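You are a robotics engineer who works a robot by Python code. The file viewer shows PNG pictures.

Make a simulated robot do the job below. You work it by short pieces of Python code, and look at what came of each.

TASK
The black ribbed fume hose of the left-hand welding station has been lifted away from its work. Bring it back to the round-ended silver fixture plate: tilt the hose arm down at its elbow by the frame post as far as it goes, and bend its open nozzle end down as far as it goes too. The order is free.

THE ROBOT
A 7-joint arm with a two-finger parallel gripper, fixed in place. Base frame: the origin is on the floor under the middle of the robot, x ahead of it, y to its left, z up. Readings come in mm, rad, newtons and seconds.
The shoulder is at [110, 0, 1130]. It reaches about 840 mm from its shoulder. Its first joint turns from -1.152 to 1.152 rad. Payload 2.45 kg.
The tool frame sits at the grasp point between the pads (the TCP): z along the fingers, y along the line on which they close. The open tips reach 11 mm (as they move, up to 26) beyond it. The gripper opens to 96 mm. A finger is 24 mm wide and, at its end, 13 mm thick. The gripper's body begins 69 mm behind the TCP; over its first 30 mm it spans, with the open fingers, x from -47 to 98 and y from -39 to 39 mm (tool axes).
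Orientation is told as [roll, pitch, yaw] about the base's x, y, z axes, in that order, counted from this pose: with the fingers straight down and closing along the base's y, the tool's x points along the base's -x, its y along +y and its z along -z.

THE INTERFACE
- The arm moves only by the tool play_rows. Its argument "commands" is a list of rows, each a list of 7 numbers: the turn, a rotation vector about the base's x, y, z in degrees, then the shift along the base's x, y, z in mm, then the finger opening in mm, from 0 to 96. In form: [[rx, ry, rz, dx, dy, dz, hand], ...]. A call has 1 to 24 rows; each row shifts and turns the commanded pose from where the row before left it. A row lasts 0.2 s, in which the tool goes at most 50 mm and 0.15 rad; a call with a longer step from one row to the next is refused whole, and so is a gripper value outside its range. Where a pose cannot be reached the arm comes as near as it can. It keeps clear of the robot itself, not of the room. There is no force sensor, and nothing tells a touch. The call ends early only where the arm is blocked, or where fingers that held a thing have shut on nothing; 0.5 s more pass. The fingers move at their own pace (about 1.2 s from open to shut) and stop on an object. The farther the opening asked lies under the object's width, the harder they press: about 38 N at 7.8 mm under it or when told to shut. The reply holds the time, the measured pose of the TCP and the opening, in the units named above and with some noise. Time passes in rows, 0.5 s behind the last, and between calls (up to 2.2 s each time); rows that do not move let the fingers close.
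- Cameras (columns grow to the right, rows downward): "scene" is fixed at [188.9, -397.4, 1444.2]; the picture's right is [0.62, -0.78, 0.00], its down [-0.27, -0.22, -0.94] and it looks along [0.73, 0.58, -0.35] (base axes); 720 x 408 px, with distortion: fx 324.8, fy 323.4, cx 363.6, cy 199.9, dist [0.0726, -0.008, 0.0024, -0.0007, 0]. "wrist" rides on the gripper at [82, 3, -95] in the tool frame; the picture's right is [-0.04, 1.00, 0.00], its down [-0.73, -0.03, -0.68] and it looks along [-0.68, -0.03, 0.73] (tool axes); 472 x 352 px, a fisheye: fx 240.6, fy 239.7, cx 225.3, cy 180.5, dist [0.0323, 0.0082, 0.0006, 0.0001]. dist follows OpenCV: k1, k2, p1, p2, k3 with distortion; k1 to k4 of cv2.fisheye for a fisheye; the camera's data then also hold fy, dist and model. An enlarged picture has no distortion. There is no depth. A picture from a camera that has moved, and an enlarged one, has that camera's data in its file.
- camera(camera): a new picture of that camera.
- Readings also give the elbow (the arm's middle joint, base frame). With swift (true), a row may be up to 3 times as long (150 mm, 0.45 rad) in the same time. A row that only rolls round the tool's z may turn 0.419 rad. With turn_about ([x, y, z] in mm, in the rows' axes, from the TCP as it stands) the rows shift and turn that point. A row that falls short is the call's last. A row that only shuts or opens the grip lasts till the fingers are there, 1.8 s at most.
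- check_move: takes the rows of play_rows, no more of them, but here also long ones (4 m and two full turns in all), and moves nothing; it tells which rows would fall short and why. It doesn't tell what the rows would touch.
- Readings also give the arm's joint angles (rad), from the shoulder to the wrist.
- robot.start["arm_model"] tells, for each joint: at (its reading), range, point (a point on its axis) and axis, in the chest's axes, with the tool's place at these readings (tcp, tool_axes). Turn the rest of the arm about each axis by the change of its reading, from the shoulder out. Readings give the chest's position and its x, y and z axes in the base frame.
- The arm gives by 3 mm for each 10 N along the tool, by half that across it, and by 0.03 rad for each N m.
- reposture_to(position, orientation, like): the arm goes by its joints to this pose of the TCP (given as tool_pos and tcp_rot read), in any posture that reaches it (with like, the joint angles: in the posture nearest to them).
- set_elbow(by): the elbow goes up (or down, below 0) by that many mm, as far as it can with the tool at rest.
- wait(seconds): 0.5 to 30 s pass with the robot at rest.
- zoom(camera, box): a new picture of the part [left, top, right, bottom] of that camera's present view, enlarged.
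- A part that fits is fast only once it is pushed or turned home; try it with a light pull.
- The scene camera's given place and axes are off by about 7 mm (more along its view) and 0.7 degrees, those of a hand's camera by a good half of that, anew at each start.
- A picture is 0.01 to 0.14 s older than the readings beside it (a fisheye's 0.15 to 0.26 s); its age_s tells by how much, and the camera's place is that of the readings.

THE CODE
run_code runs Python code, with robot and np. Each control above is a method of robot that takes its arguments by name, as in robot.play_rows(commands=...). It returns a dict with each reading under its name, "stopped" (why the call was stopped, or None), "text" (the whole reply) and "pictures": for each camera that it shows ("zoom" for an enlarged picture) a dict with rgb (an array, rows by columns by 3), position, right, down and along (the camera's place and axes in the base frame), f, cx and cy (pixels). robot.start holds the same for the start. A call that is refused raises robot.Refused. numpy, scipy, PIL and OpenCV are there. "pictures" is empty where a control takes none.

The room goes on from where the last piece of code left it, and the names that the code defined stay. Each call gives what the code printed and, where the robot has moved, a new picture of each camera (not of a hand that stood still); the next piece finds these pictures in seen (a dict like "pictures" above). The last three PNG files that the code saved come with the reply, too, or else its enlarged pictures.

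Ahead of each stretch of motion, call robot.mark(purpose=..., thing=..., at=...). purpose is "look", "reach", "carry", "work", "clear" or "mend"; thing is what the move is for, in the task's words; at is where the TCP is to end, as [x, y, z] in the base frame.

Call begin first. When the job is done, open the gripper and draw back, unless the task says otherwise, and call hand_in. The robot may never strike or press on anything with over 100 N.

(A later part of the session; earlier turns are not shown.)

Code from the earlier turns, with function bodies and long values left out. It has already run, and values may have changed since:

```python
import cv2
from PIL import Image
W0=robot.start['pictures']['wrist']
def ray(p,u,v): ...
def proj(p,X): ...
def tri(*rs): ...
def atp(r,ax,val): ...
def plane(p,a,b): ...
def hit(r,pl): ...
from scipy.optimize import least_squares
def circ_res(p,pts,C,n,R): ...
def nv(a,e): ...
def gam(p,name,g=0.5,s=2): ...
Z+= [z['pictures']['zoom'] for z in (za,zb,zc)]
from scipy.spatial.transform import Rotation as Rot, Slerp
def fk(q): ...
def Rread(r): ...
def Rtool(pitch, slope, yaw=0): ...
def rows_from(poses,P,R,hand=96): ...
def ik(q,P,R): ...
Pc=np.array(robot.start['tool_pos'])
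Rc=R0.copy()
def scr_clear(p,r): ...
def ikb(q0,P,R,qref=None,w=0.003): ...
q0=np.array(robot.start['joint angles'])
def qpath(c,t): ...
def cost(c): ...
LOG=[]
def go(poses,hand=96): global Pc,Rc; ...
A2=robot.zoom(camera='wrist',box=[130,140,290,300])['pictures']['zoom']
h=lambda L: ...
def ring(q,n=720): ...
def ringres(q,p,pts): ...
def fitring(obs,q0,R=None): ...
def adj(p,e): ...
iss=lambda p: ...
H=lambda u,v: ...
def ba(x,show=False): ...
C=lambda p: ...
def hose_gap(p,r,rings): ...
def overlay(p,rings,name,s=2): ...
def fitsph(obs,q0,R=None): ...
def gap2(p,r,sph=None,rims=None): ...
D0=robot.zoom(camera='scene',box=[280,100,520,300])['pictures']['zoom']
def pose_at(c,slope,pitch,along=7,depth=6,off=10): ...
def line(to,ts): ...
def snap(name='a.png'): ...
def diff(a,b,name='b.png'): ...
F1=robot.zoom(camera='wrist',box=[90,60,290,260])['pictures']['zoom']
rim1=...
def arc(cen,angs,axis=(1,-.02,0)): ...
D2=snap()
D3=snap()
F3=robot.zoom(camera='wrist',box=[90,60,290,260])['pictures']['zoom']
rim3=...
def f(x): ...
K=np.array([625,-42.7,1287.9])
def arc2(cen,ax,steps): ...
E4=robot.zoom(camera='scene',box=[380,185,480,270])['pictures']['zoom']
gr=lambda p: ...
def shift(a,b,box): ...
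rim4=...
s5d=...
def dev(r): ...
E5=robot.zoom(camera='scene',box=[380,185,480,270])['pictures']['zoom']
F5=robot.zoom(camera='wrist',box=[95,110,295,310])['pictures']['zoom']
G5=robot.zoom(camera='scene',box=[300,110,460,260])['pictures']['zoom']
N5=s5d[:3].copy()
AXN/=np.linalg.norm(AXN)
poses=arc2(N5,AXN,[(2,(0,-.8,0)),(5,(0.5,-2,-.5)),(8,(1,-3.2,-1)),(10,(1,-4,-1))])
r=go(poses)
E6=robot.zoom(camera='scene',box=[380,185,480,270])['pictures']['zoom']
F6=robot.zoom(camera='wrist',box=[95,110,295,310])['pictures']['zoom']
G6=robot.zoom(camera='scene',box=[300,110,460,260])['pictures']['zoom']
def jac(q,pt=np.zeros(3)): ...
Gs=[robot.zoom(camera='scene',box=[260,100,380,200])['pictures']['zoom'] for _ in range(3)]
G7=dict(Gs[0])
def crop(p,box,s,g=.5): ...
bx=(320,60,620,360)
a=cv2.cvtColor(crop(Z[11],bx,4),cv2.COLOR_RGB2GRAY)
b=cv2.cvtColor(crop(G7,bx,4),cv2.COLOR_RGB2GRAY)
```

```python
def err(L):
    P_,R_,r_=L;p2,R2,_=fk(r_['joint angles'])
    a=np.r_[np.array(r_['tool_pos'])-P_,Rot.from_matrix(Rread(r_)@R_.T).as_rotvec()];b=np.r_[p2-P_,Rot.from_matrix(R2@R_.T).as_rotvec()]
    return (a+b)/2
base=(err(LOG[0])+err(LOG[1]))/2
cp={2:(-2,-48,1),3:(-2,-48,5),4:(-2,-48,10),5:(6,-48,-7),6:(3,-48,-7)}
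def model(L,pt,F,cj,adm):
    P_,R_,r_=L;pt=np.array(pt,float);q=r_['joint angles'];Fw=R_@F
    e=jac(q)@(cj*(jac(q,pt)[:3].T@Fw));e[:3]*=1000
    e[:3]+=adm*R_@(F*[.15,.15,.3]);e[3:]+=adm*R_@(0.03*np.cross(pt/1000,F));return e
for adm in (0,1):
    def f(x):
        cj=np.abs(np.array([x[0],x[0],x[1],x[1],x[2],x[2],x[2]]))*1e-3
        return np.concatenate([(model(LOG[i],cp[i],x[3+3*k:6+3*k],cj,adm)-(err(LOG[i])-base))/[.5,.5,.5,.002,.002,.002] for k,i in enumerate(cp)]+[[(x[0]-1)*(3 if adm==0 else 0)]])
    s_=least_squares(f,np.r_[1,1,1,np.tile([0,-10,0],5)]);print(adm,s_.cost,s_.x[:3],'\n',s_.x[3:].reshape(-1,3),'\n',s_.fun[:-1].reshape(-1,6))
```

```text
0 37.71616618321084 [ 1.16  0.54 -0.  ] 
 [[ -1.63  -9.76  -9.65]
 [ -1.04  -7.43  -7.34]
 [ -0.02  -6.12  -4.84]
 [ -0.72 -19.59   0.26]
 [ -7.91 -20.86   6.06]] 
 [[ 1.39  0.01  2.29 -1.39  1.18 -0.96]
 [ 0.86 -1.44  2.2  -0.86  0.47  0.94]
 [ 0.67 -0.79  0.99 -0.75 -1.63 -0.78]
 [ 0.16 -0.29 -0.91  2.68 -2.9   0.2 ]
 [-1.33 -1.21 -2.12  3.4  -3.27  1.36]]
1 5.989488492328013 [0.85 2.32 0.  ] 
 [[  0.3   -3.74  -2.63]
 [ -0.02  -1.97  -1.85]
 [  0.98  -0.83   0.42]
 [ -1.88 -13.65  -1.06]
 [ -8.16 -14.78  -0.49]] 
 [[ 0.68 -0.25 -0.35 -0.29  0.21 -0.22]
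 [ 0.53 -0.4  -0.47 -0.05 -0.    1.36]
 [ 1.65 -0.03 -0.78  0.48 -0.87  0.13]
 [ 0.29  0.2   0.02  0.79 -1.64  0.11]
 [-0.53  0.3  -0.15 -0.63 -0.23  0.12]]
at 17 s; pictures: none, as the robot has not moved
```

```python
sh=np.array([0,1,-6.])-6*Rc[:,1]-5*Rc[:,2]
poses=[(Pc+sh*t,Rc) for t in (.2,.6,1,1)]
robot.mark(purpose='work',thing='fume hose arm and open nozzle end',at=[float(v) for v in poses[-1][0]])
r=go(poses,84);dev(r)
def look():
    E=robot.zoom(camera='scene',box=[380,185,480,270])['pictures']['zoom']
    F=robot.zoom(camera='wrist',box=[95,110,295,310])['pictures']['zoom']
    G=robot.zoom(camera='scene',box=[300,110,460,260])['pictures']['zoom'];return E,F,G
E7,F7,G8=look();diff(E6,E7,'a.png');gam(F7,'b.png');diff(G6,G8,'c.png')
CJ=np.array([.85,.85,2.3,2.3,0,0,0])*1e-3
def force(pt):
    s_=least_squares(lambda F:(model(LOG[-1],pt,F,CJ,1)-(err(LOG[-1])-base))/[.5,.5,.5,.002,.002,.002],[0,-10,0]);print('F tool',s_.x,'world',Rc@s_.x,'cost',s_.cost)
force((3,-43,-3))
```

```text
clock: 17.4
tool_pos: [637.8, -192.6, 1181.5]
tcp_rot: [-2.144, -0.695, 1.613]
width: 85.8
joint angles: [0.749, 0.771, 0.485, 2.059, -0.169, -1.595, -1.084]
elbow: [296.4, -155.9, 1343.6]
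joints allow a turn about the tool's z of: [4.363, -3.84]
chest position: [109.6, 1.3, 1130.9]
chest axes: [[1.0, 0.0, 0.0004], [0.0, 1.0, 0.0001], [-0.0004, -0.0001, 1.0]]
cmd [ 637.48 -188.76 1169.77] dev [ 0.32 -3.84 11.73] dev tool [-4.75 -9.58  6.16] rot dev [-0.94 -0.79 -0.39]
dev tool [-4.75 -9.58  6.16] rot tool [ 0.83 -0.68 -0.72] [0.749, 0.771, 0.485, 2.059, -0.169, -1.595, -1.084] [109.6, 1.3, 1130.9] 17.4
F tool [ -8.11 -18.84   1.49] world [-8.49 -5.16 18.01] cost 3.381919757511365
at 17 s; pictures: scene, wrist, a.png, b.png, c.png
```

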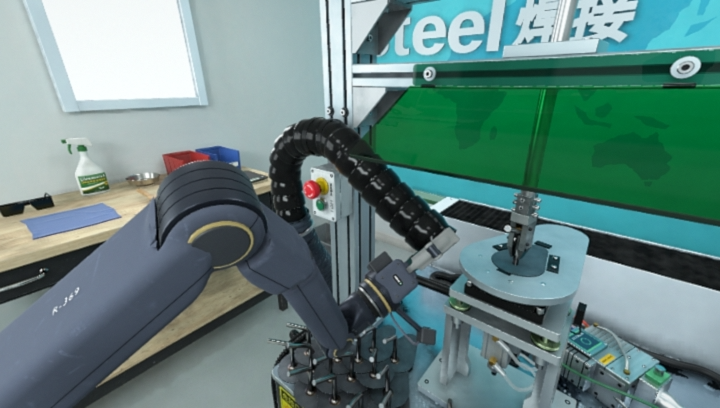

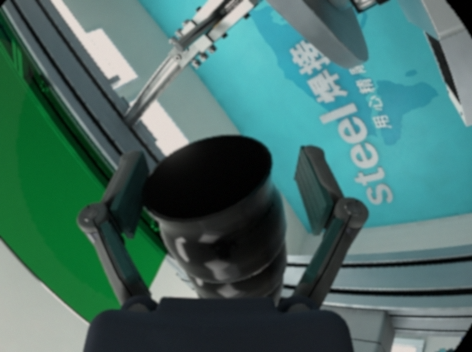

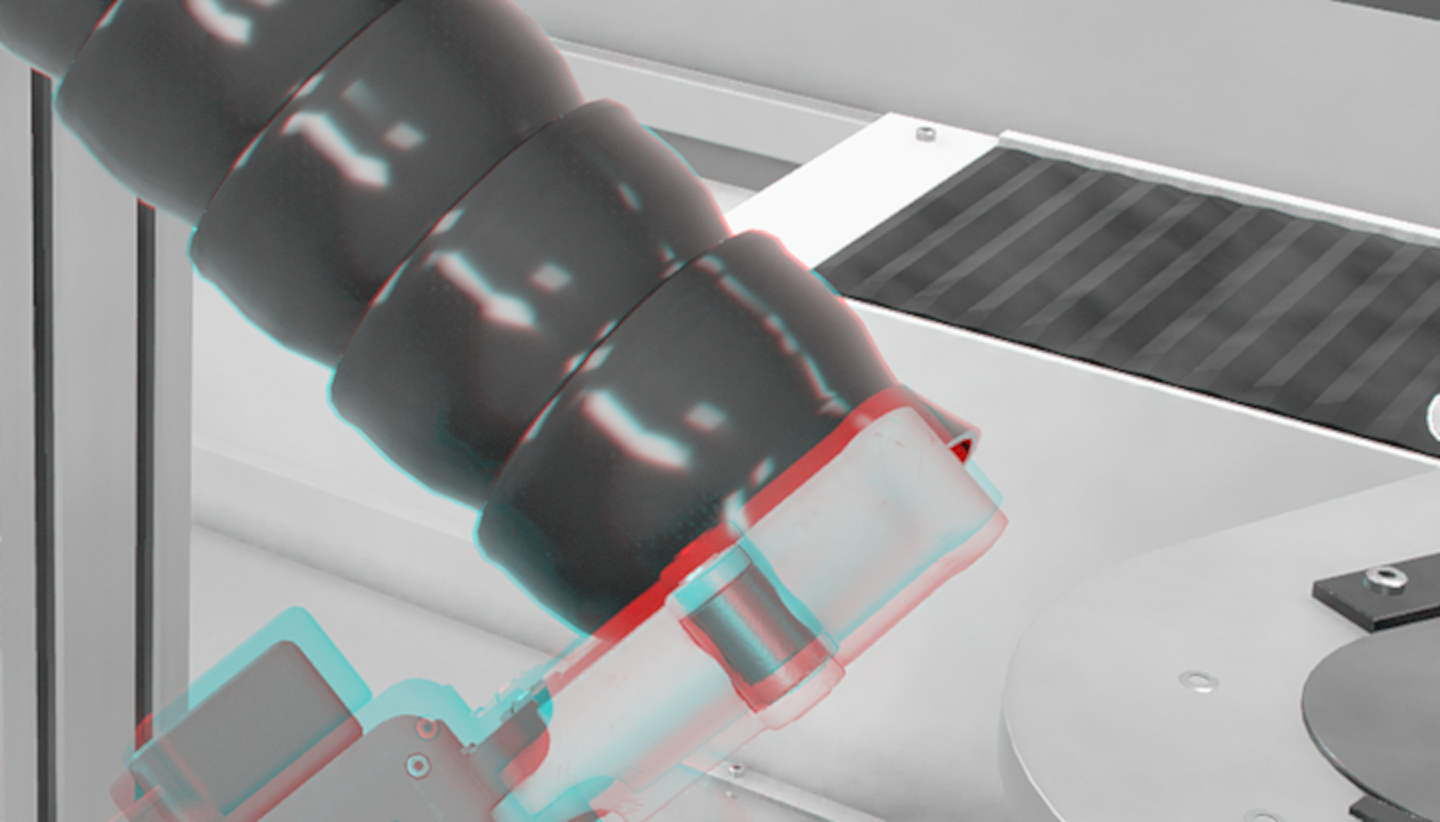

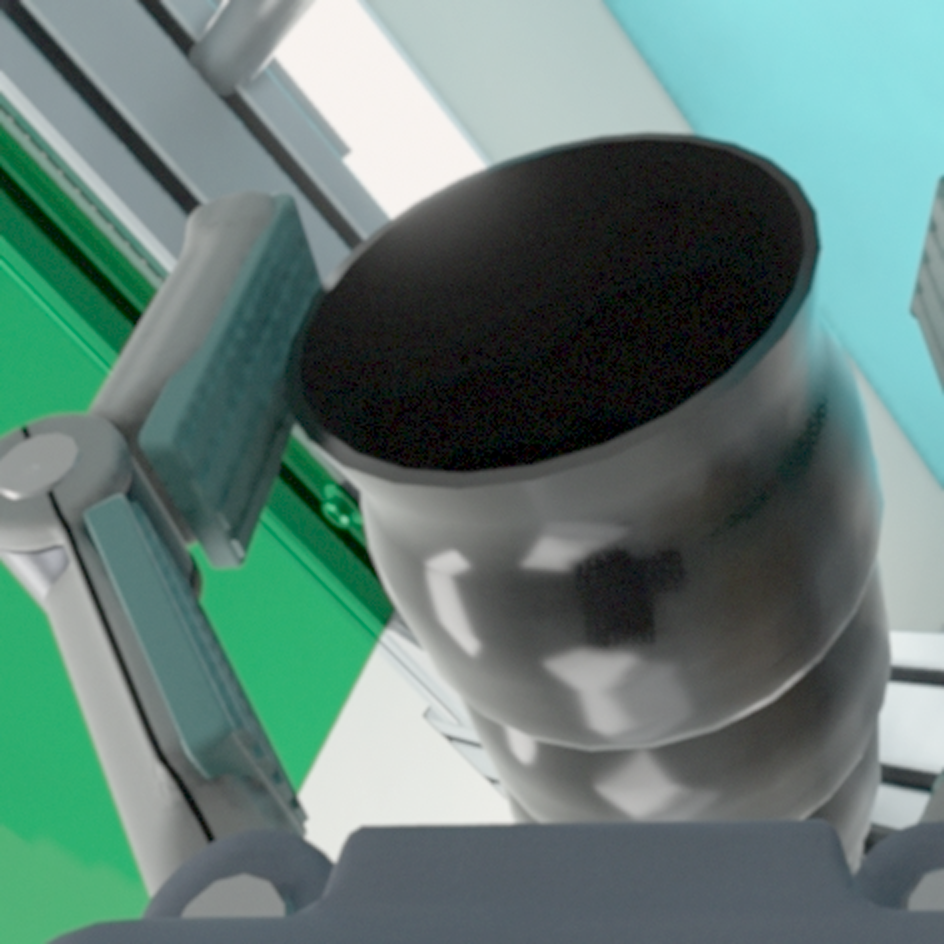

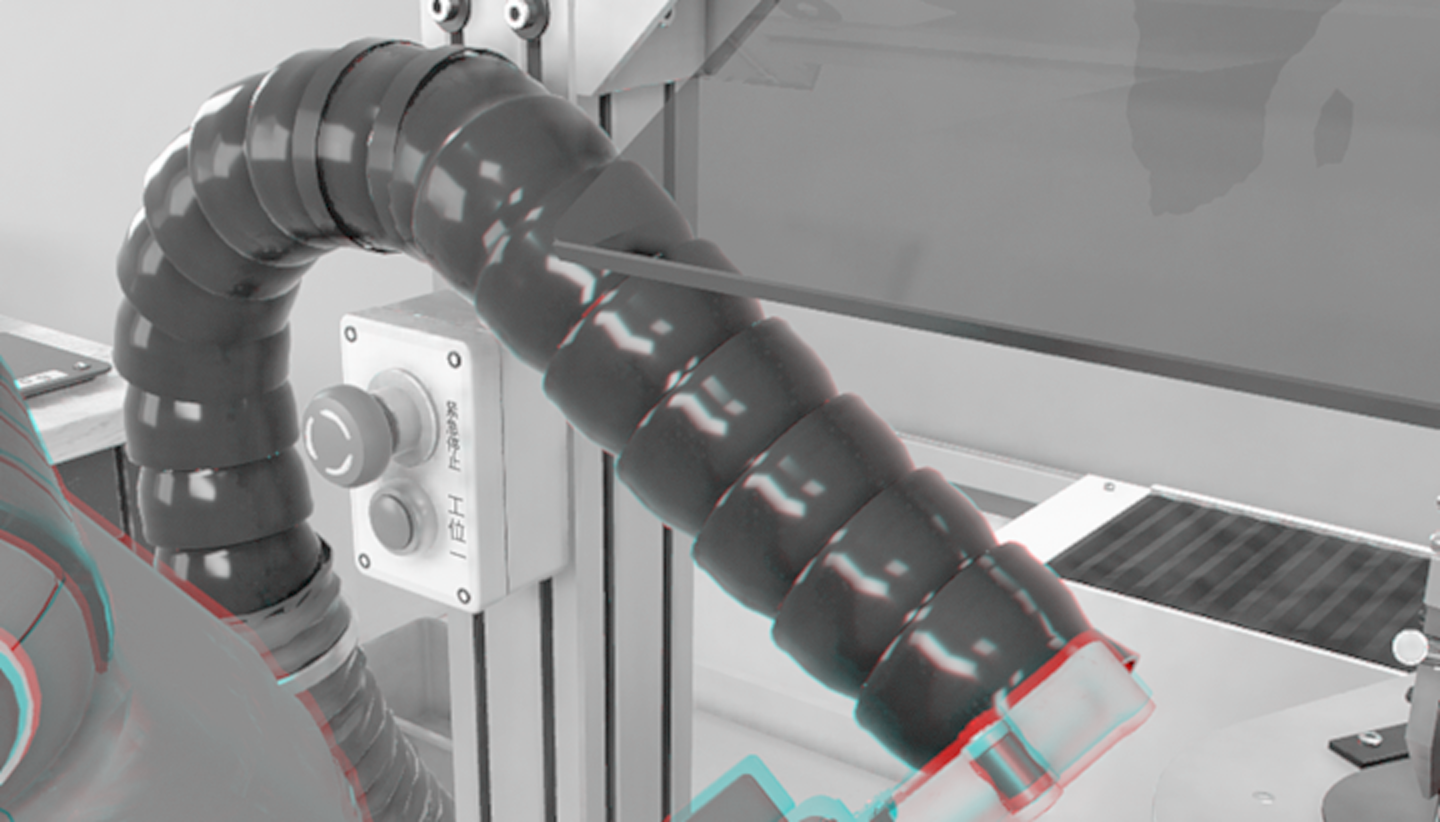

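```python
rim7=fitring([(C(F7),h([(283,380),(310,305),(400,213),(520,157),(620,135),(700,136),(775,162),(812,210),(817,265),(785,330),(710,400),(610,455),(500,484),(400,483),(325,450)]))],rim4,R=35.6)
Pm_,Rm_=np.array(r['tool_pos']),Rread(r);print('rim in tool',(rim7[:3]-Pm_)@Rm_,nv(*rim7[3:5])@Rm_)
def loaded(P,R,F,pt):
    q=ikb(r['joint angles'],P,R)[0]
    e=model((P,R,{'joint angles':q}),pt,np.array(F,float),CJ,1)+base
    e[:3]+=R[:,1]*(F[1]/76*3.9)
    return P-e[:3],Rot.from_rotvec(-e[3:]).as_matrix()@R
Rn=Rtool(0,-28);sl=Slerp([0,1],Rot.from_matrix([Rm_,Rn]));a0=(rim7[:3]-Pm_)@Rm_;a1=np.array([5,-6.6,-4.])
poses=[]
for t,gap in [(.05,-1),(.25,2),(.48,2.5),(.71,2.5),(.92,1)]:
    R_=sl(t).as_matrix();poses.append(loaded(rim7[:3]-R_@(a0+(a1-a0)*t+[0,gap,0]),R_,(0,0,0),(0,0,0)))
Pn=rim7[:3]-Rn@a1
for N_ in (8,17,25,31,35): poses.append(loaded(Pn,Rn,(-.45*N_,-N_,0),(5,-43,-4)))
for p,_ in poses: print(p)
print(robot.check_move(commands=rows_from(poses,Pc,Rc,84))['text'])
robot.mark(purpose='work',thing='open nozzle end of the fume hose',at=[float(v) for v in poses[-1][0]])
r=go(poses,84);dev(r);force((5,-43,-4))
E8,F8,G9=look();diff(E7,E8,'a.png');gam(F8,'b.png');diff(G8,G9,'c.png')
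```

```text
[ 636.53 -203.4  1185.44] az,el [ -1.48 -27.69] R 35.6 rms 0.15
rim in tool [ 5.72 -9.26  3.92] [ 0.98 -0.21  0.06]
[ 636.74 -193.04 1180.29]
[ 635.72 -195.62 1182.71]
[ 636.35 -196.73 1183.47]
[ 637.41 -197.35 1183.66]
[ 638.57 -197.   1182.31]
[ 637.43 -195.78 1174.5 ]
[ 635.72 -194.81 1166.81]
[ 634.21 -193.94 1159.97]
[ 633.07 -193.3  1154.85]
[ 632.31 -192.86 1151.43]
every row is in reach
clock: 19.9
tool_pos: [639.5, -195.2, 1176.9]
tcp_rot: [-1.586, -0.492, 1.57]
width: 96.2
joint angles: [0.869, 0.511, 0.379, 2.051, -0.644, -0.977, -0.885]
elbow: [234.3, -129.9, 1396.5]
joints allow a turn about the tool's z of: [4.014, -4.189]
chest position: [110.0, 1.4, 1130.9]
chest axes: [[1.0, 0.0, 0.0], [0.0, 1.0, 0.0], [0.0, 0.0, 1.0]]
stopped in row 10: the arm was blocked; the commanded pose is now the measured one
cmd [ 632.31 -192.86 1151.43] dev [ 7.19 -2.34 25.47] dev tool [-11.28 -23.25   6.19] rot dev [-2.85 -3.   -0.3 ]
dev tool [-11.28 -23.25   6.19] rot tool [ 2.79 -1.2  -2.83] [0.869, 0.511, 0.379, 2.051, -0.644, -0.977, -0.885] [110.0, 1.4, 1130.9] 19.9
F tool [-17.54 -31.91  -7.67] world [-6.24 -1.4  36.66] cost 17.188496857393933
at 20 s; pictures: scene, wrist, a.png, b.png, c.png
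```

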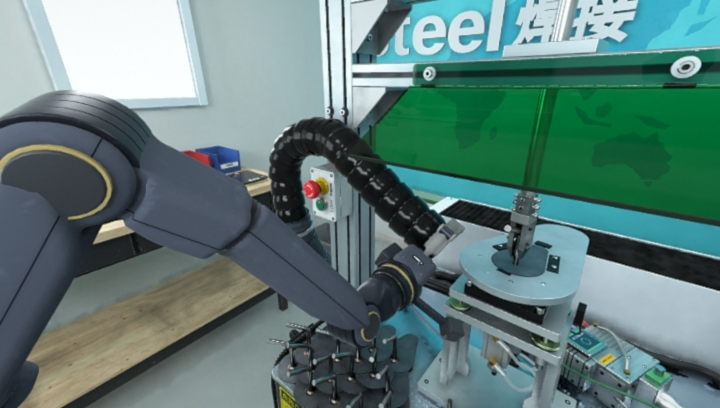

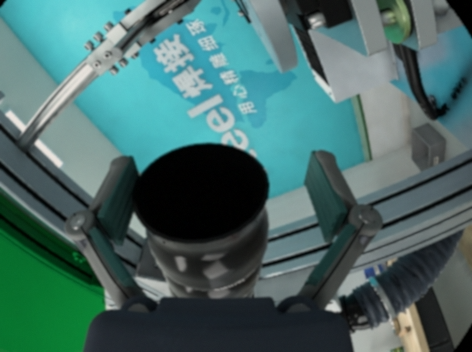

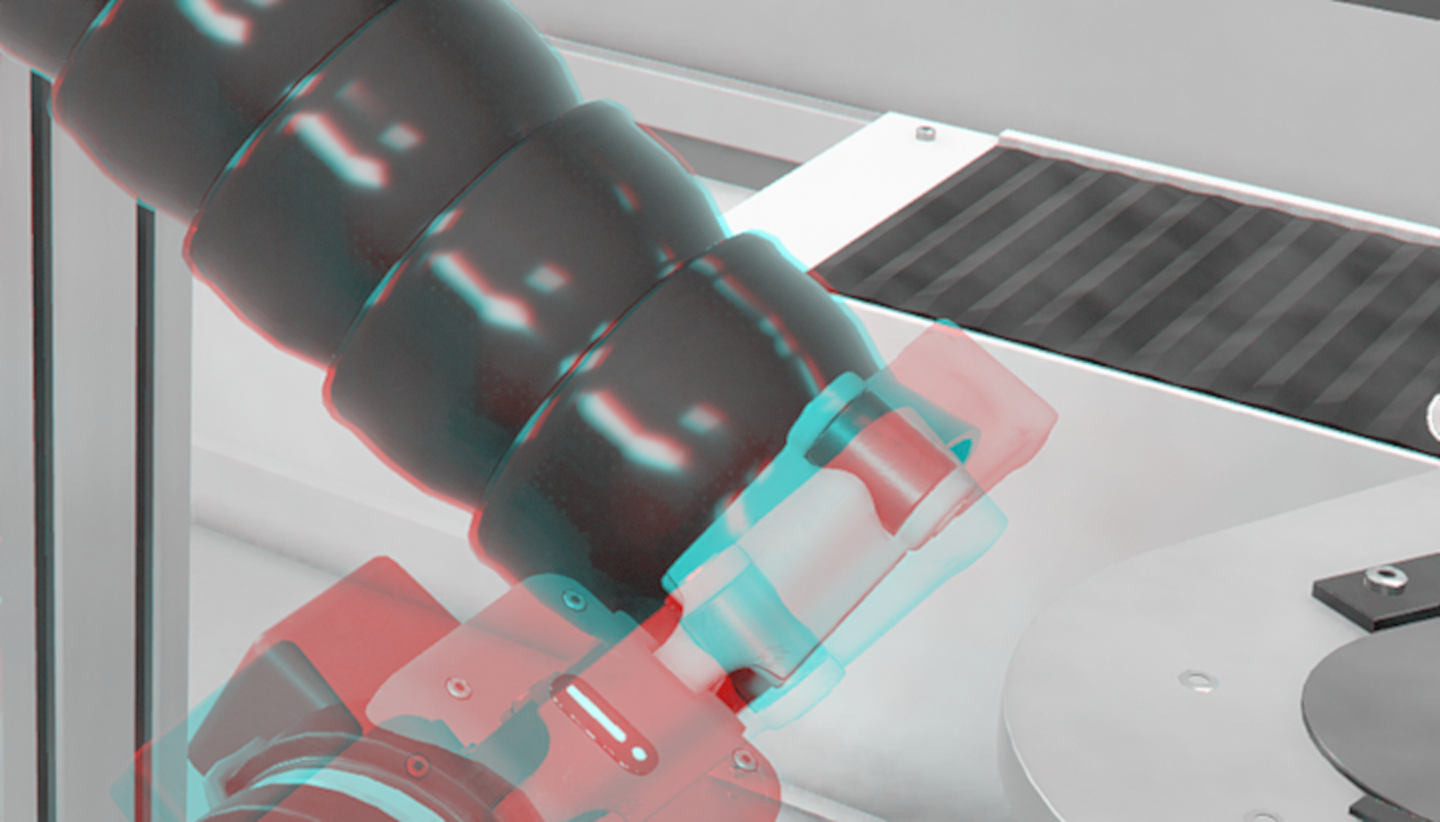

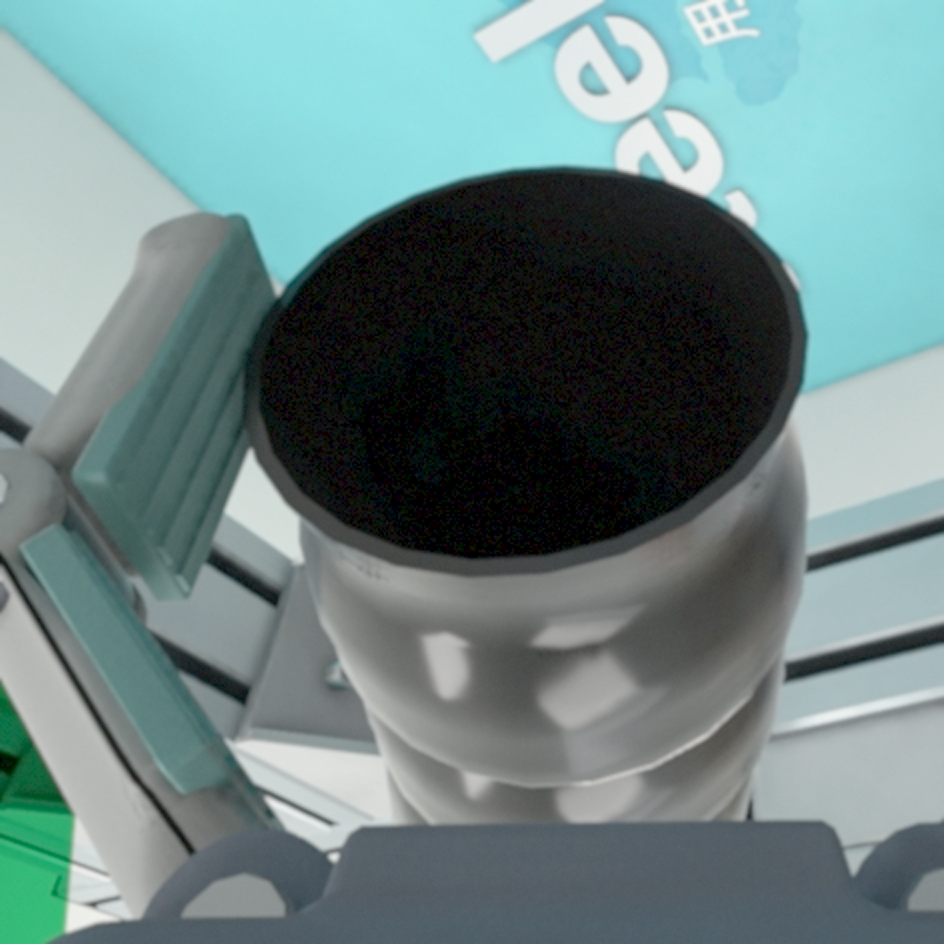

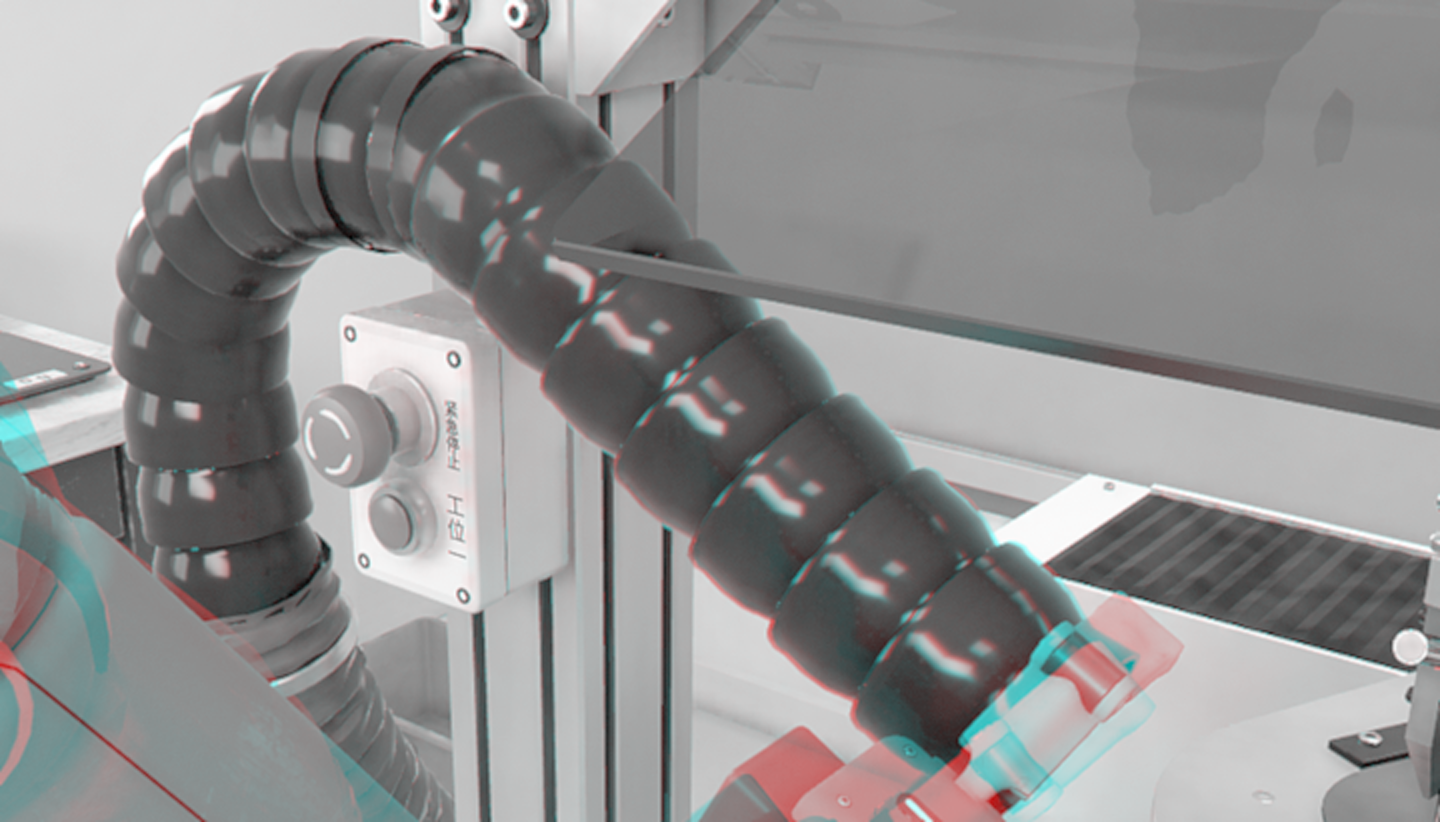

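```python
Pc,Rc=np.array(r['tool_pos']),Rread(r)
for n,bx_ in [('screw',(900,110,950,155)),('corner2',(35,60,90,140)),('corner3',(170,215,230,290)),('corner4',(310,350,370,430)),('corner5',(455,495,505,565)),('corner4r',(565,85,640,135)),('corner5r',(715,215,790,265)),('hl3',(270,105,425,195)),('hl4',(420,245,575,340)),('hl5',(570,385,725,475))]:
    print(n,shift(E6,E7,bx_),shift(E7,E8,bx_),shift(E4,E8,bx_))
for d in np.eye(3): print(d,proj(C(E7),N5+d)-proj(C(E7),N5))
def strip(ps,box,s,name):
    ims=[crop(p,box,s) for p in ps];Image.fromarray(np.vstack([np.hstack(ims[:2]),np.hstack(ims[2:])])).save(name)
D5=robot.zoom(camera='scene',box=[280,100,520,300])['pictures']['zoom']
strip([D0,D2,D3,D5],(170,20,530,340),2,'a.png')
gam(G9,'b.png')
```

```text
screw (array([-0.12,  0.12]), 1.0) (array([-0.12, -0.62]), 1.0) (array([ 0.  , -0.38]), 0.99)
corner2 (array([ 0.38, -0.62]), 0.95) (array([-1. ,  1.5]), 0.91) (array([-0.38,  0.  ]), 0.99)
corner3 (array([ 2.  , -0.38]), 0.99) (array([-4.12,  0.38]), 0.98) (array([-0.75,  0.  ]), 1.0)
corner4 (array([ 2.25, -0.75]), 1.0) (array([-4.5 ,  0.88]), 1.0) (array([-0.75,  0.  ]), 1.0)
corner5 (array([ 2.5 , -0.88]), 1.0) (array([-4.88,  1.38]), 1.0) (array([-0.88,  0.25]), 1.0)
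corner4r (array([ 1.5 , -0.75]), 1.0) (array([-3.25,  1.25]), 1.0) (array([-0.75,  0.  ]), 1.0)
corner5r (array([ 1.75, -1.12]), 1.0) (array([-3.38,  1.75]), 1.0) (array([-0.5 ,  0.12]), 1.0)
hl3 (array([ 2. , -0.5]), 1.0) (array([-3.88,  0.88]), 0.97) (array([-0.75,  0.12]), 0.97)
hl4 (array([ 1.88, -1.  ]), 1.0) (array([-3.88,  1.62]), 0.99) (array([-0.75,  0.25]), 0.99)
hl5 (array([ 2.12, -1.38]), 1.0) (array([-3.62,  2.  ]), 0.99) (array([-0.38,  0.  ]), 1.0)
[1. 0. 0.] [[ 1.4 -1. ]]
[0. 1. 0.] [[-2.53 -0.8 ]]
[0. 0. 1.] [[ 0.19 -2.56]]
at 20 s; pictures: a.png, b.png
```

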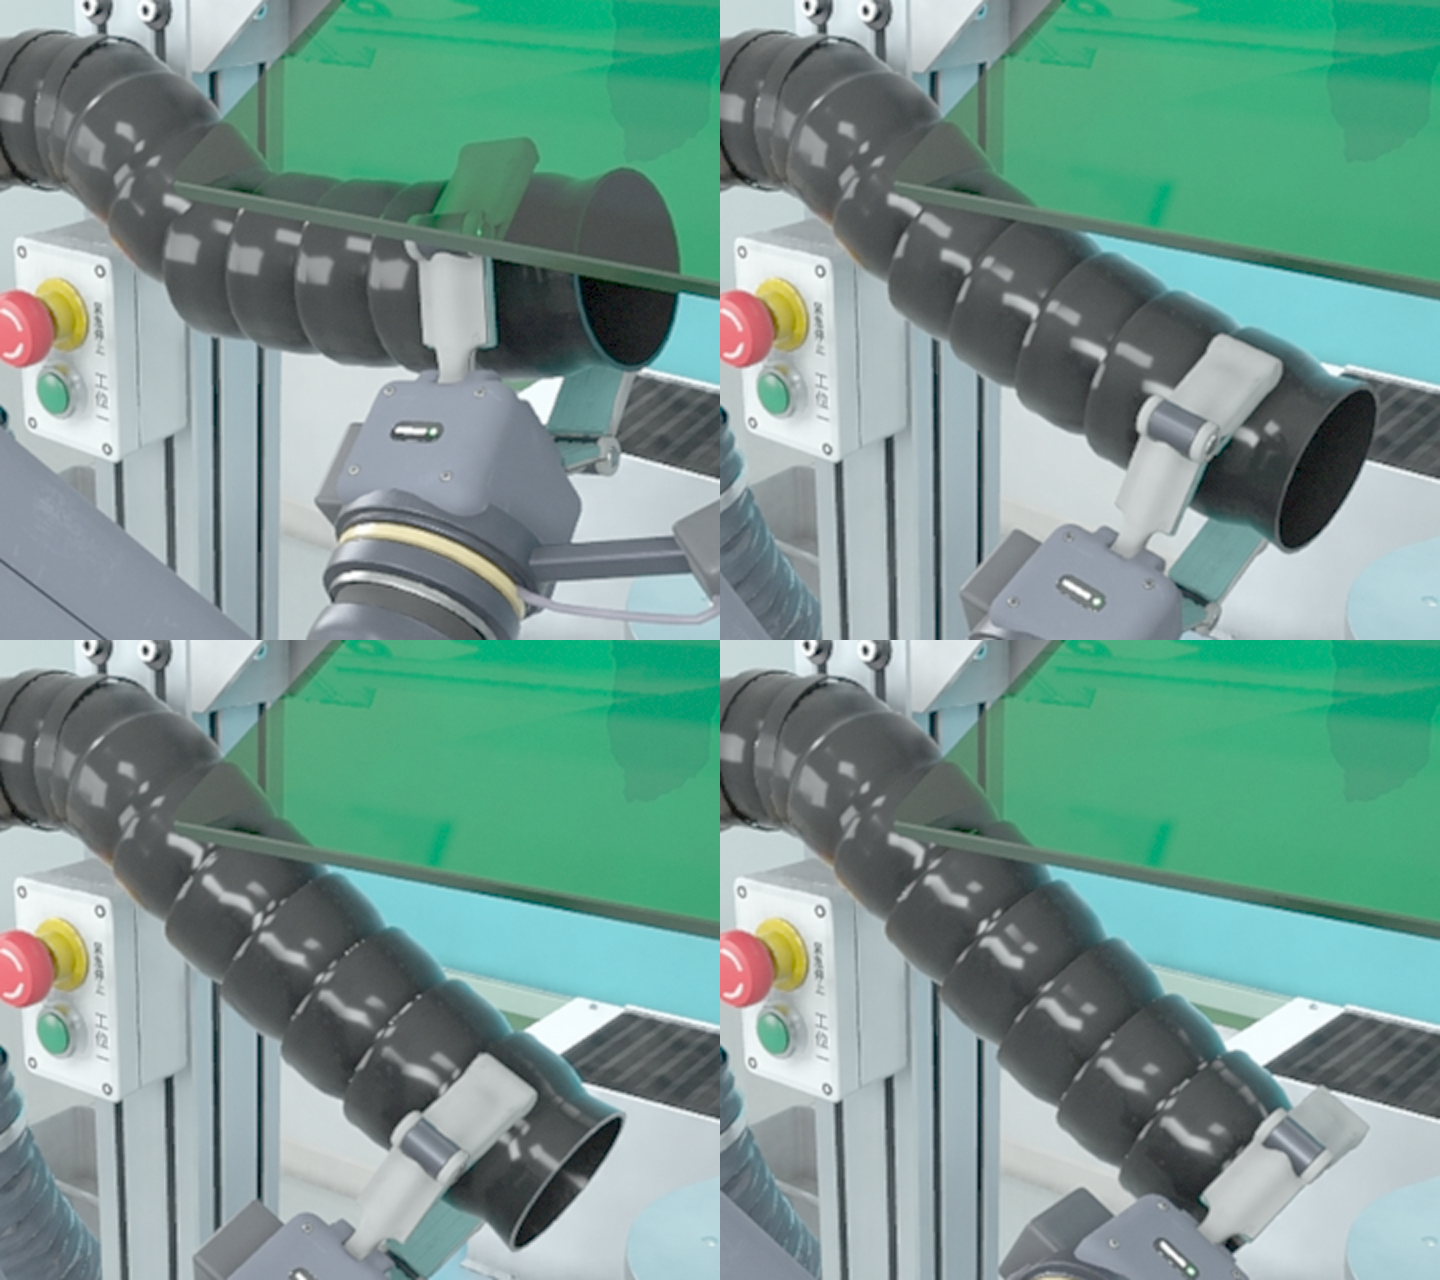

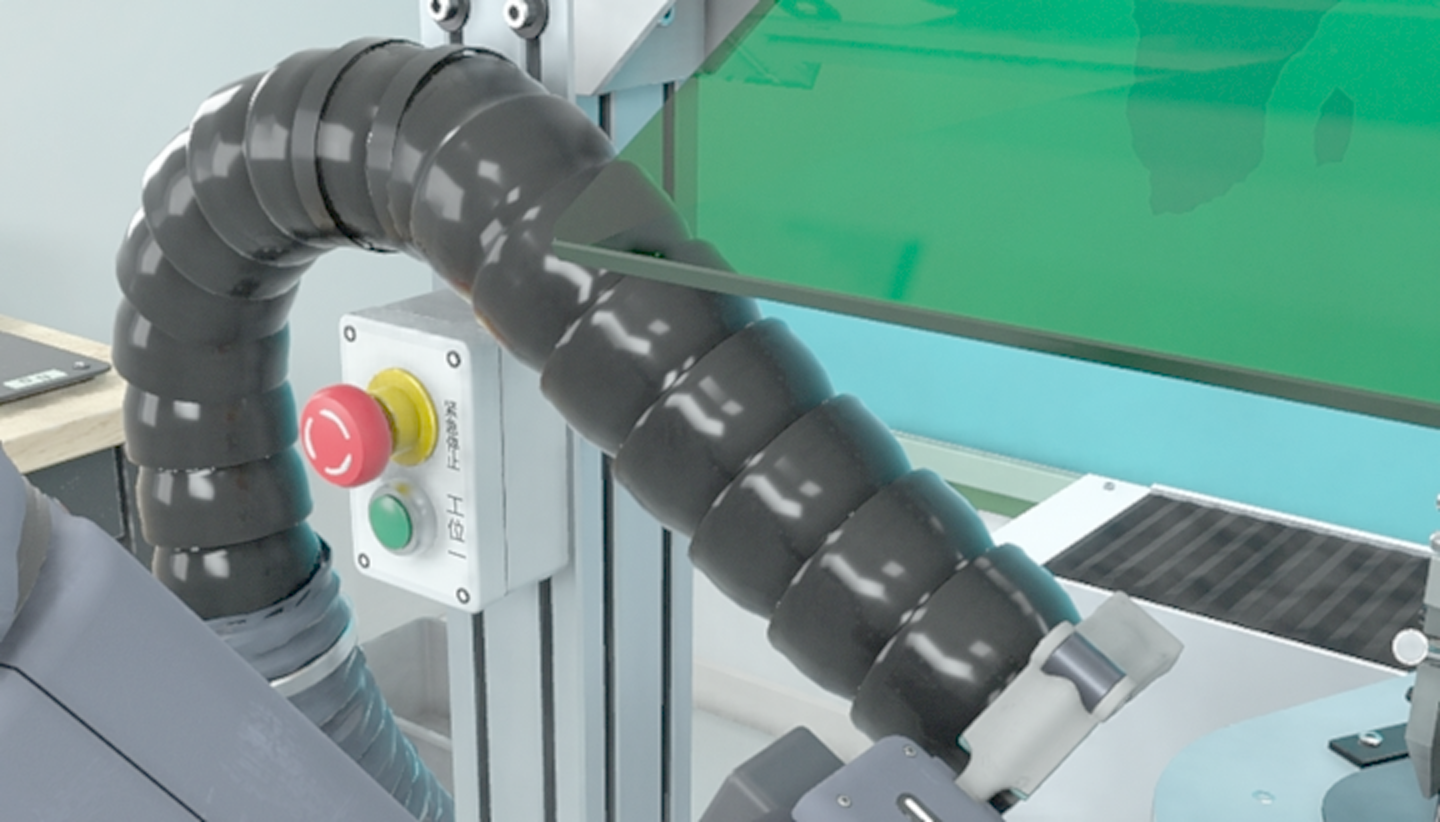

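```python
E9,F9,G10=look();gam(F9,'a.png')
def auto_rim(p,q,R=35.6,it=3):
    # inner edge of the rim: dark mouth against the lighter lip
    g=cv2.GaussianBlur((cv2.cvtColor(p['rgb'],cv2.COLOR_RGB2GRAY).astype(np.float32)/255)**.5,(0,0),1.0);pc=C(p);q=np.array(q,float)
    from scipy.ndimage import map_coordinates
    for _ in range(it):
        uv=proj(pc,ring(q,49))[:-1];t=np.roll(uv,-1,0)-np.roll(uv,1,0);n=np.c_[t[:,1],-t[:,0]];n/=np.linalg.norm(n,axis=1)[:,None];n*=np.sign(((uv-uv.mean(0))*n).sum(1))[:,None]
        w=p['f']*5/np.linalg.norm(q[:3]-p['position']);s=np.linspace(-w,w,61);pts=[]
        for a,b in zip(uv,n):
            pr=map_coordinates(g,[a[1]+s*b[1],a[0]+s*b[0]],order=1);d=np.gradient(np.minimum(pr,pr[:10].mean()+.12));pts.append(a+b*s[np.argmax(d)])
        q=least_squares(lambda q:np.r_[ringres(q,pc,pts),3*(q[5]-R)],q,x_scale=[1,1,1,.02,.02,1],loss='soft_l1',f_scale=.3).x
    return q
for nm,p,q in [('1',F1,rim1),('3',F3,rim3),('4',F5,rim4),('7',F7,rim7),('8',F8,rim4),('9',F9,rim4)]:
    qq=auto_rim(p,np.r_[q[:5],33.6],33.6);print(nm,qq[:3],np.degrees(qq[3:5]))
rim9=qq;print('rim in tool',(rim9[:3]-Pc)@Rc,nv(*rim9[3:5])@Rc)
M=Rot.from_rotvec([21,0,0],degrees=True).as_matrix()
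qq=auto_rim(LOG[3][2]['pictures']['wrist'],np.r_[K+M@(rim1[:3]-K)+[4,0,0],-.07,-.19,33.6],33.6) if LOG[3][2]['pictures'] else None
print('2',qq if qq is None else (qq[:3],np.degrees(qq[3:5])))
overlay(F9,[rim9],'a.png')
```

```text
1 [ 619.89 -232.   1300.97] [-4.49  9.94]
3 [ 631.05 -210.12 1199.49] [ -2.6 -22.7]
4 [ 634.83 -202.89 1186.24] [ -1.4  -27.36]
7 [ 634.66 -204.27 1183.54] [  0.05 -26.75]
8 [ 635.72 -202.73 1186.56] [ -2.04 -27.75]
9 [ 635.99 -202.47 1186.71] [ -2.26 -27.62]
rim in tool [  1.78 -12.14  -3.32] [ 1.   -0.01 -0.03]
2 None
at 20 s; pictures: a.png
```

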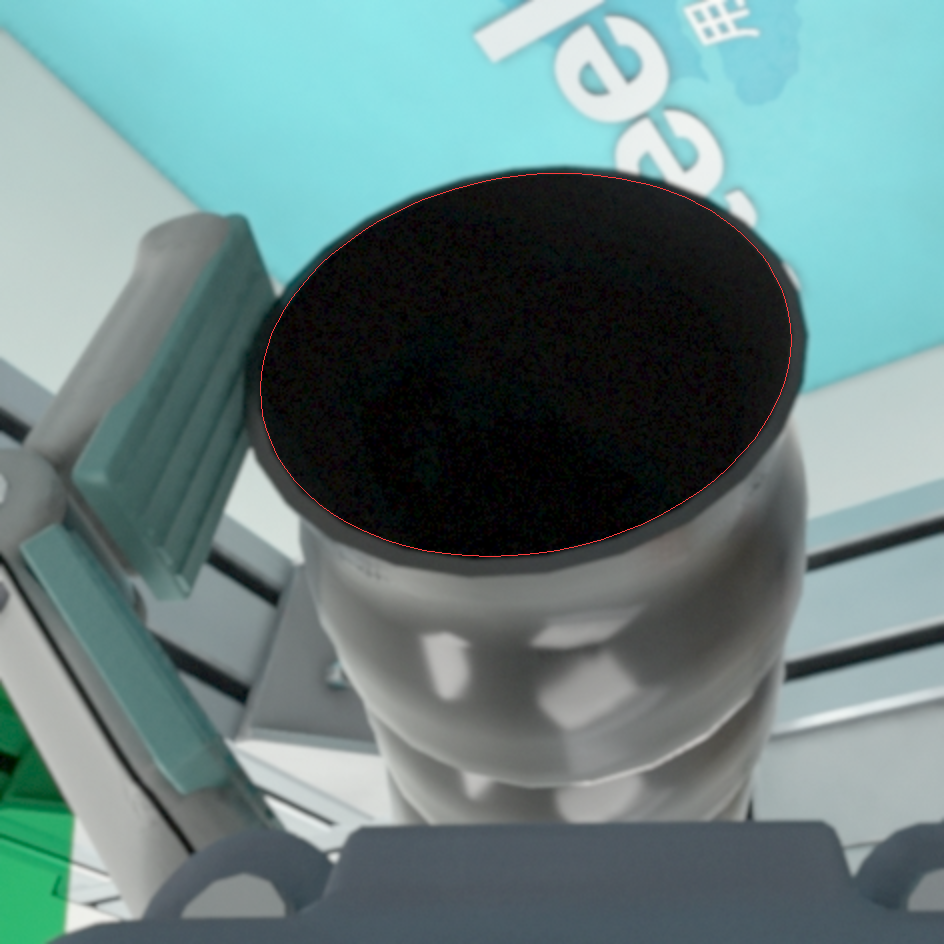

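```python
nax=nv(*rim9[3:5]);N5=rim9[:3]-38*nax
Rn=Rtool(0,-27.6,-1.8)
Pn=rim9[:3]-Rn@np.array([9,0,-3.])-base[:3]
robot.mark(purpose='reach',thing='open nozzle end of the fume hose',at=[float(v) for v in Pn])
r=go(line((Pn,Rn),(.4,.8,1,1)),[92,84,76,58]);dev(r)
E10,F10,G11=look()
AXN=Rn[:,2].copy()
poses=arc2(N5,AXN,[(1.5,(0,1.5,0)),(4.5,(0,3.5,0)),(8,(0,5,0)),(11,(0,6,0)),(12.5,(0,6,0))])
robot.mark(purpose='work',thing='open nozzle end of the fume hose',at=[float(v) for v in poses[-1][0]])
r=go(poses,58);dev(r)
E11,F11,G12=look();diff(E10,E11,'a.png');gam(F11,'b.png');diff(G10,G12,'c.png')
```

```text
clock: 22.4
tool_pos: [636.4, -194.0, 1189.5]
tcp_rot: [-1.569, -0.486, 1.54]
width: 68.5
joint angles: [0.864, 0.459, 0.38, 2.059, -0.621, -0.929, -0.869]
elbow: [225.9, -122.3, 1407.4]
joints allow a turn about the tool's z of: [4.014, -2.443]
chest position: [110.0, 1.5, 1130.9]
chest axes: [[1.0, 0.0, 0.0], [0.0, 1.0, -0.0001], [0.0, 0.0001, 1.0]]
cmd [ 637.66 -195.35 1190.25] dev [-1.26  1.35 -0.75] dev tool [-0.81  1.28 -1.3 ] rot dev [0.25 0.08 0.08]
dev tool [-0.81  1.28 -1.3 ] rot tool [-0.12 -0.03  0.25] [0.864, 0.459, 0.38, 2.059, -0.621, -0.929, -0.869] [110.0, 1.5, 1130.9] 22.4
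clock: 23.7
tool_pos: [637.0, -190.6, 1190.5]
tcp_rot: [-1.585, -0.603, 1.546]
width: 71.2
joint angles: [0.869, 0.466, 0.405, 2.066, -0.588, -0.941, -0.785]
elbow: [225.5, -119.1, 1406.2]
joints allow a turn about the tool's z of: [3.84, -2.618]
chest position: [109.8, 1.4, 1130.9]
chest axes: [[1.0, 0.0, 0.0002], [0.0, 1.0, 0.0], [-0.0002, 0.0, 1.0]]
cmd [ 637.89 -187.82 1180.26] dev [-0.89 -2.78 10.24] dev tool [-4.44 -9.64 -0.81] rot dev [-5.57 -0.49 -0.11]
dev tool [-4.44 -9.64 -0.81] rot tool [ 0.58 -0.34 -5.55] [0.869, 0.466, 0.405, 2.066, -0.588, -0.941, -0.785] [109.8, 1.4, 1130.9] 23.7
at 24 s; pictures: scene, wrist, a.png, b.png, c.png
```

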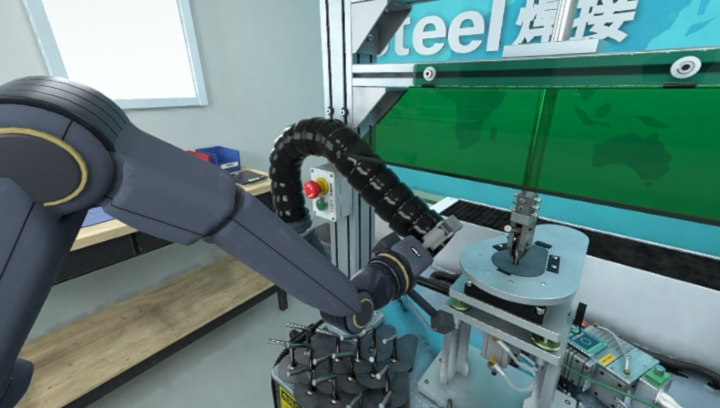

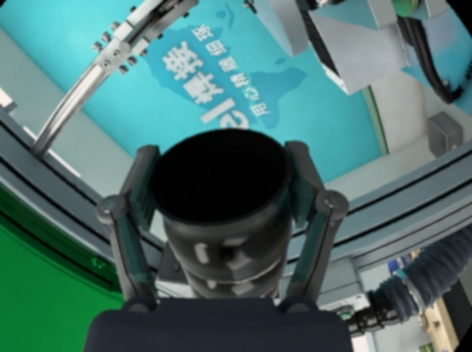

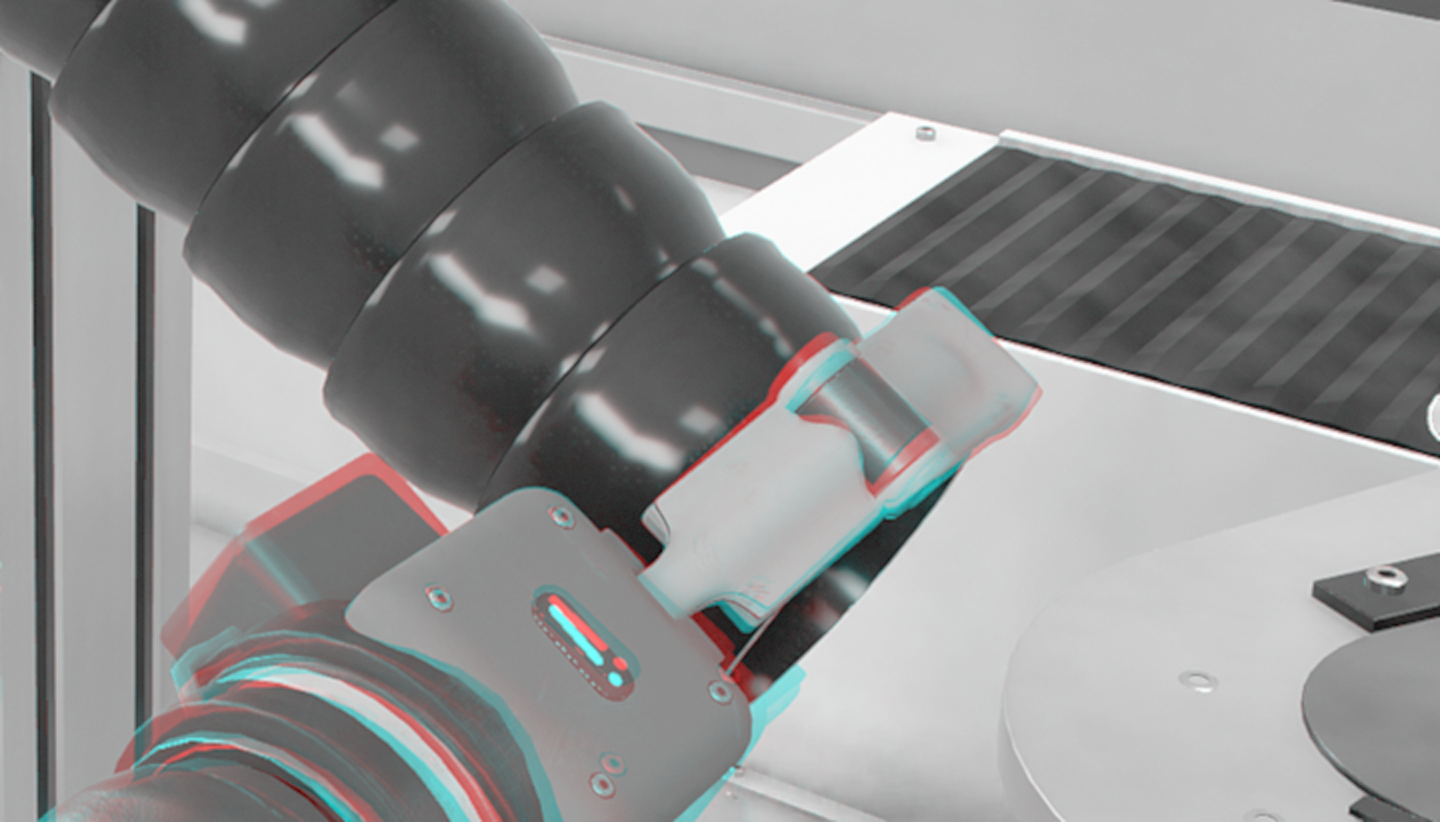

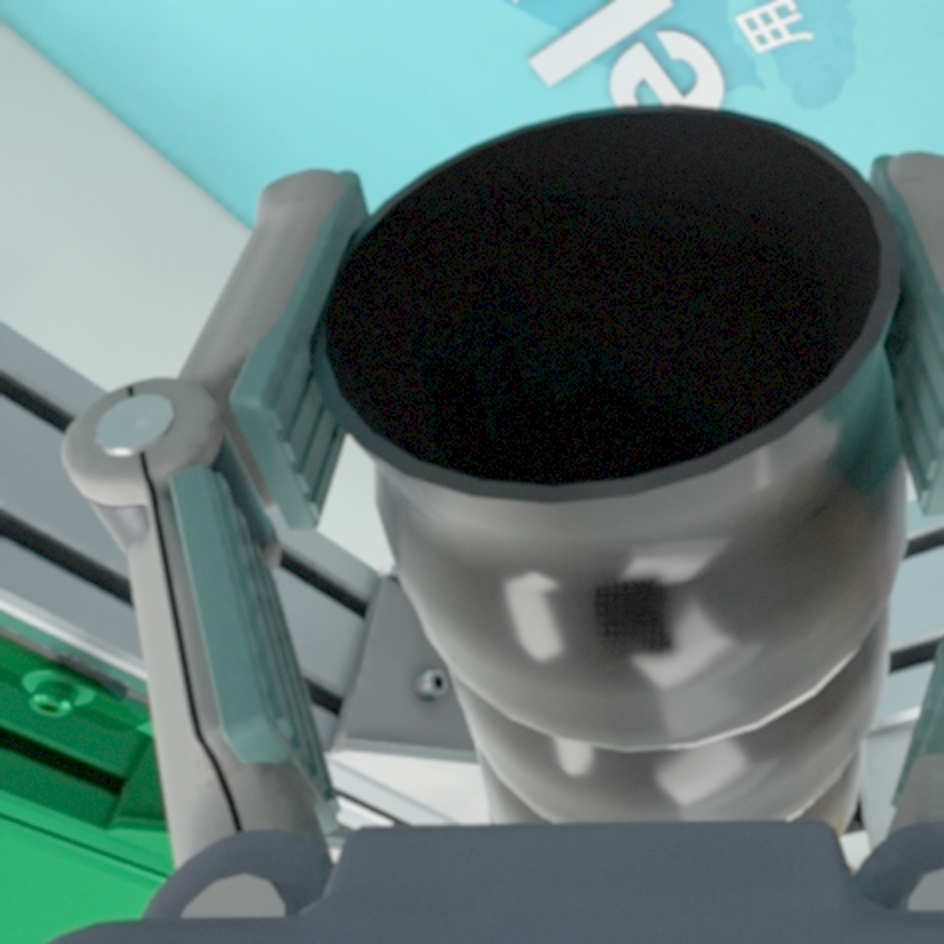

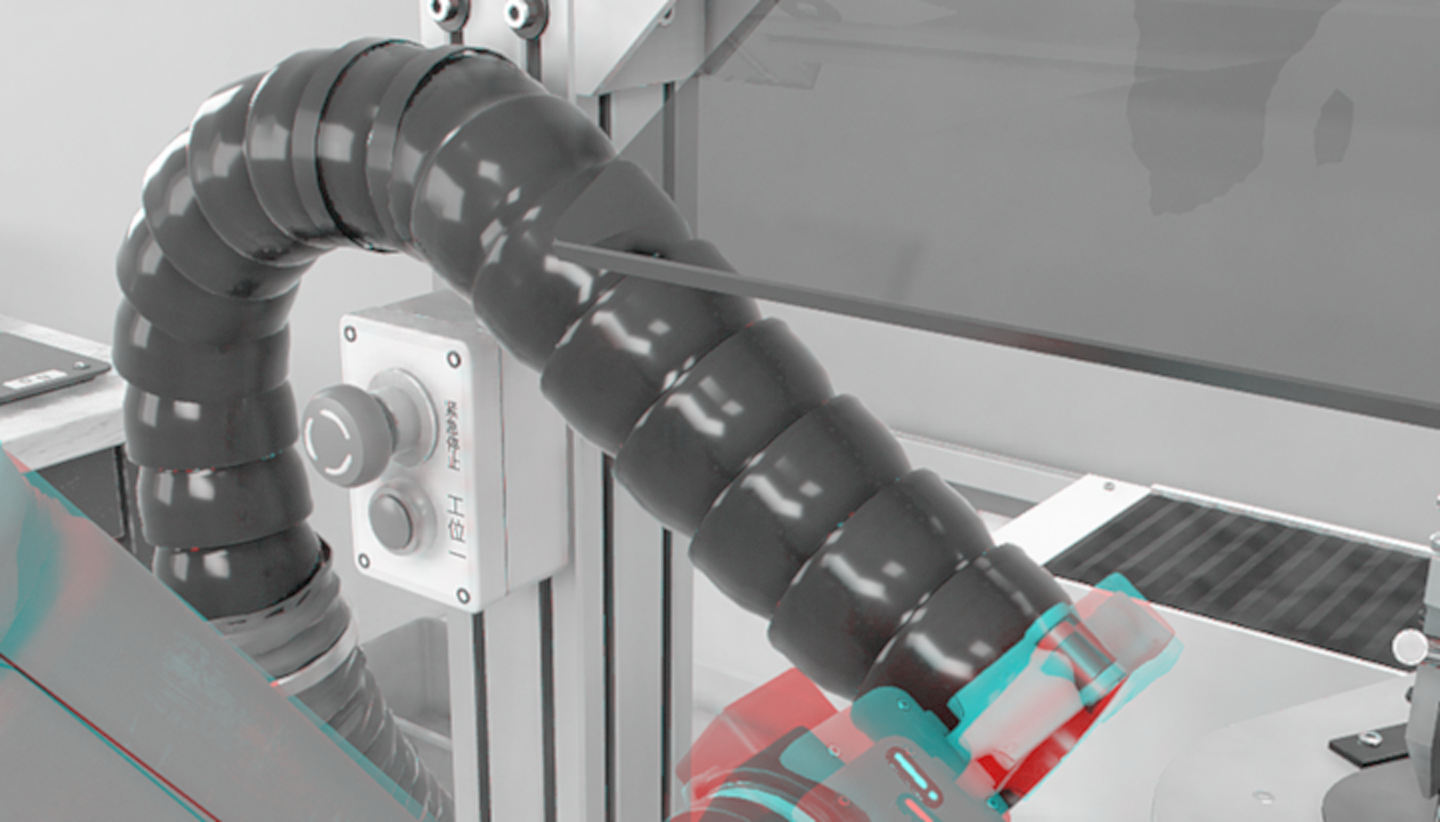

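```python
import os
print(sorted(os.listdir('.')))
Image.fromarray(crop(W0,(0,150,160,310),6,.6)).save('a.png')
Image.fromarray(crop(A2,(110,110,430,460),3,.45)).save('b.png')
H1=robot.zoom(camera='scene',box=[265,110,385,180])['pictures']['zoom'];gam(H1,'c.png',.45)
```

```text
['.link', '.mark', '.new', '.shown', 'a.png', 'b.png', 'c.png', 'now.json', 'pics', 'printed.txt']
at 24 s; pictures: a.png, b.png, c.png
```

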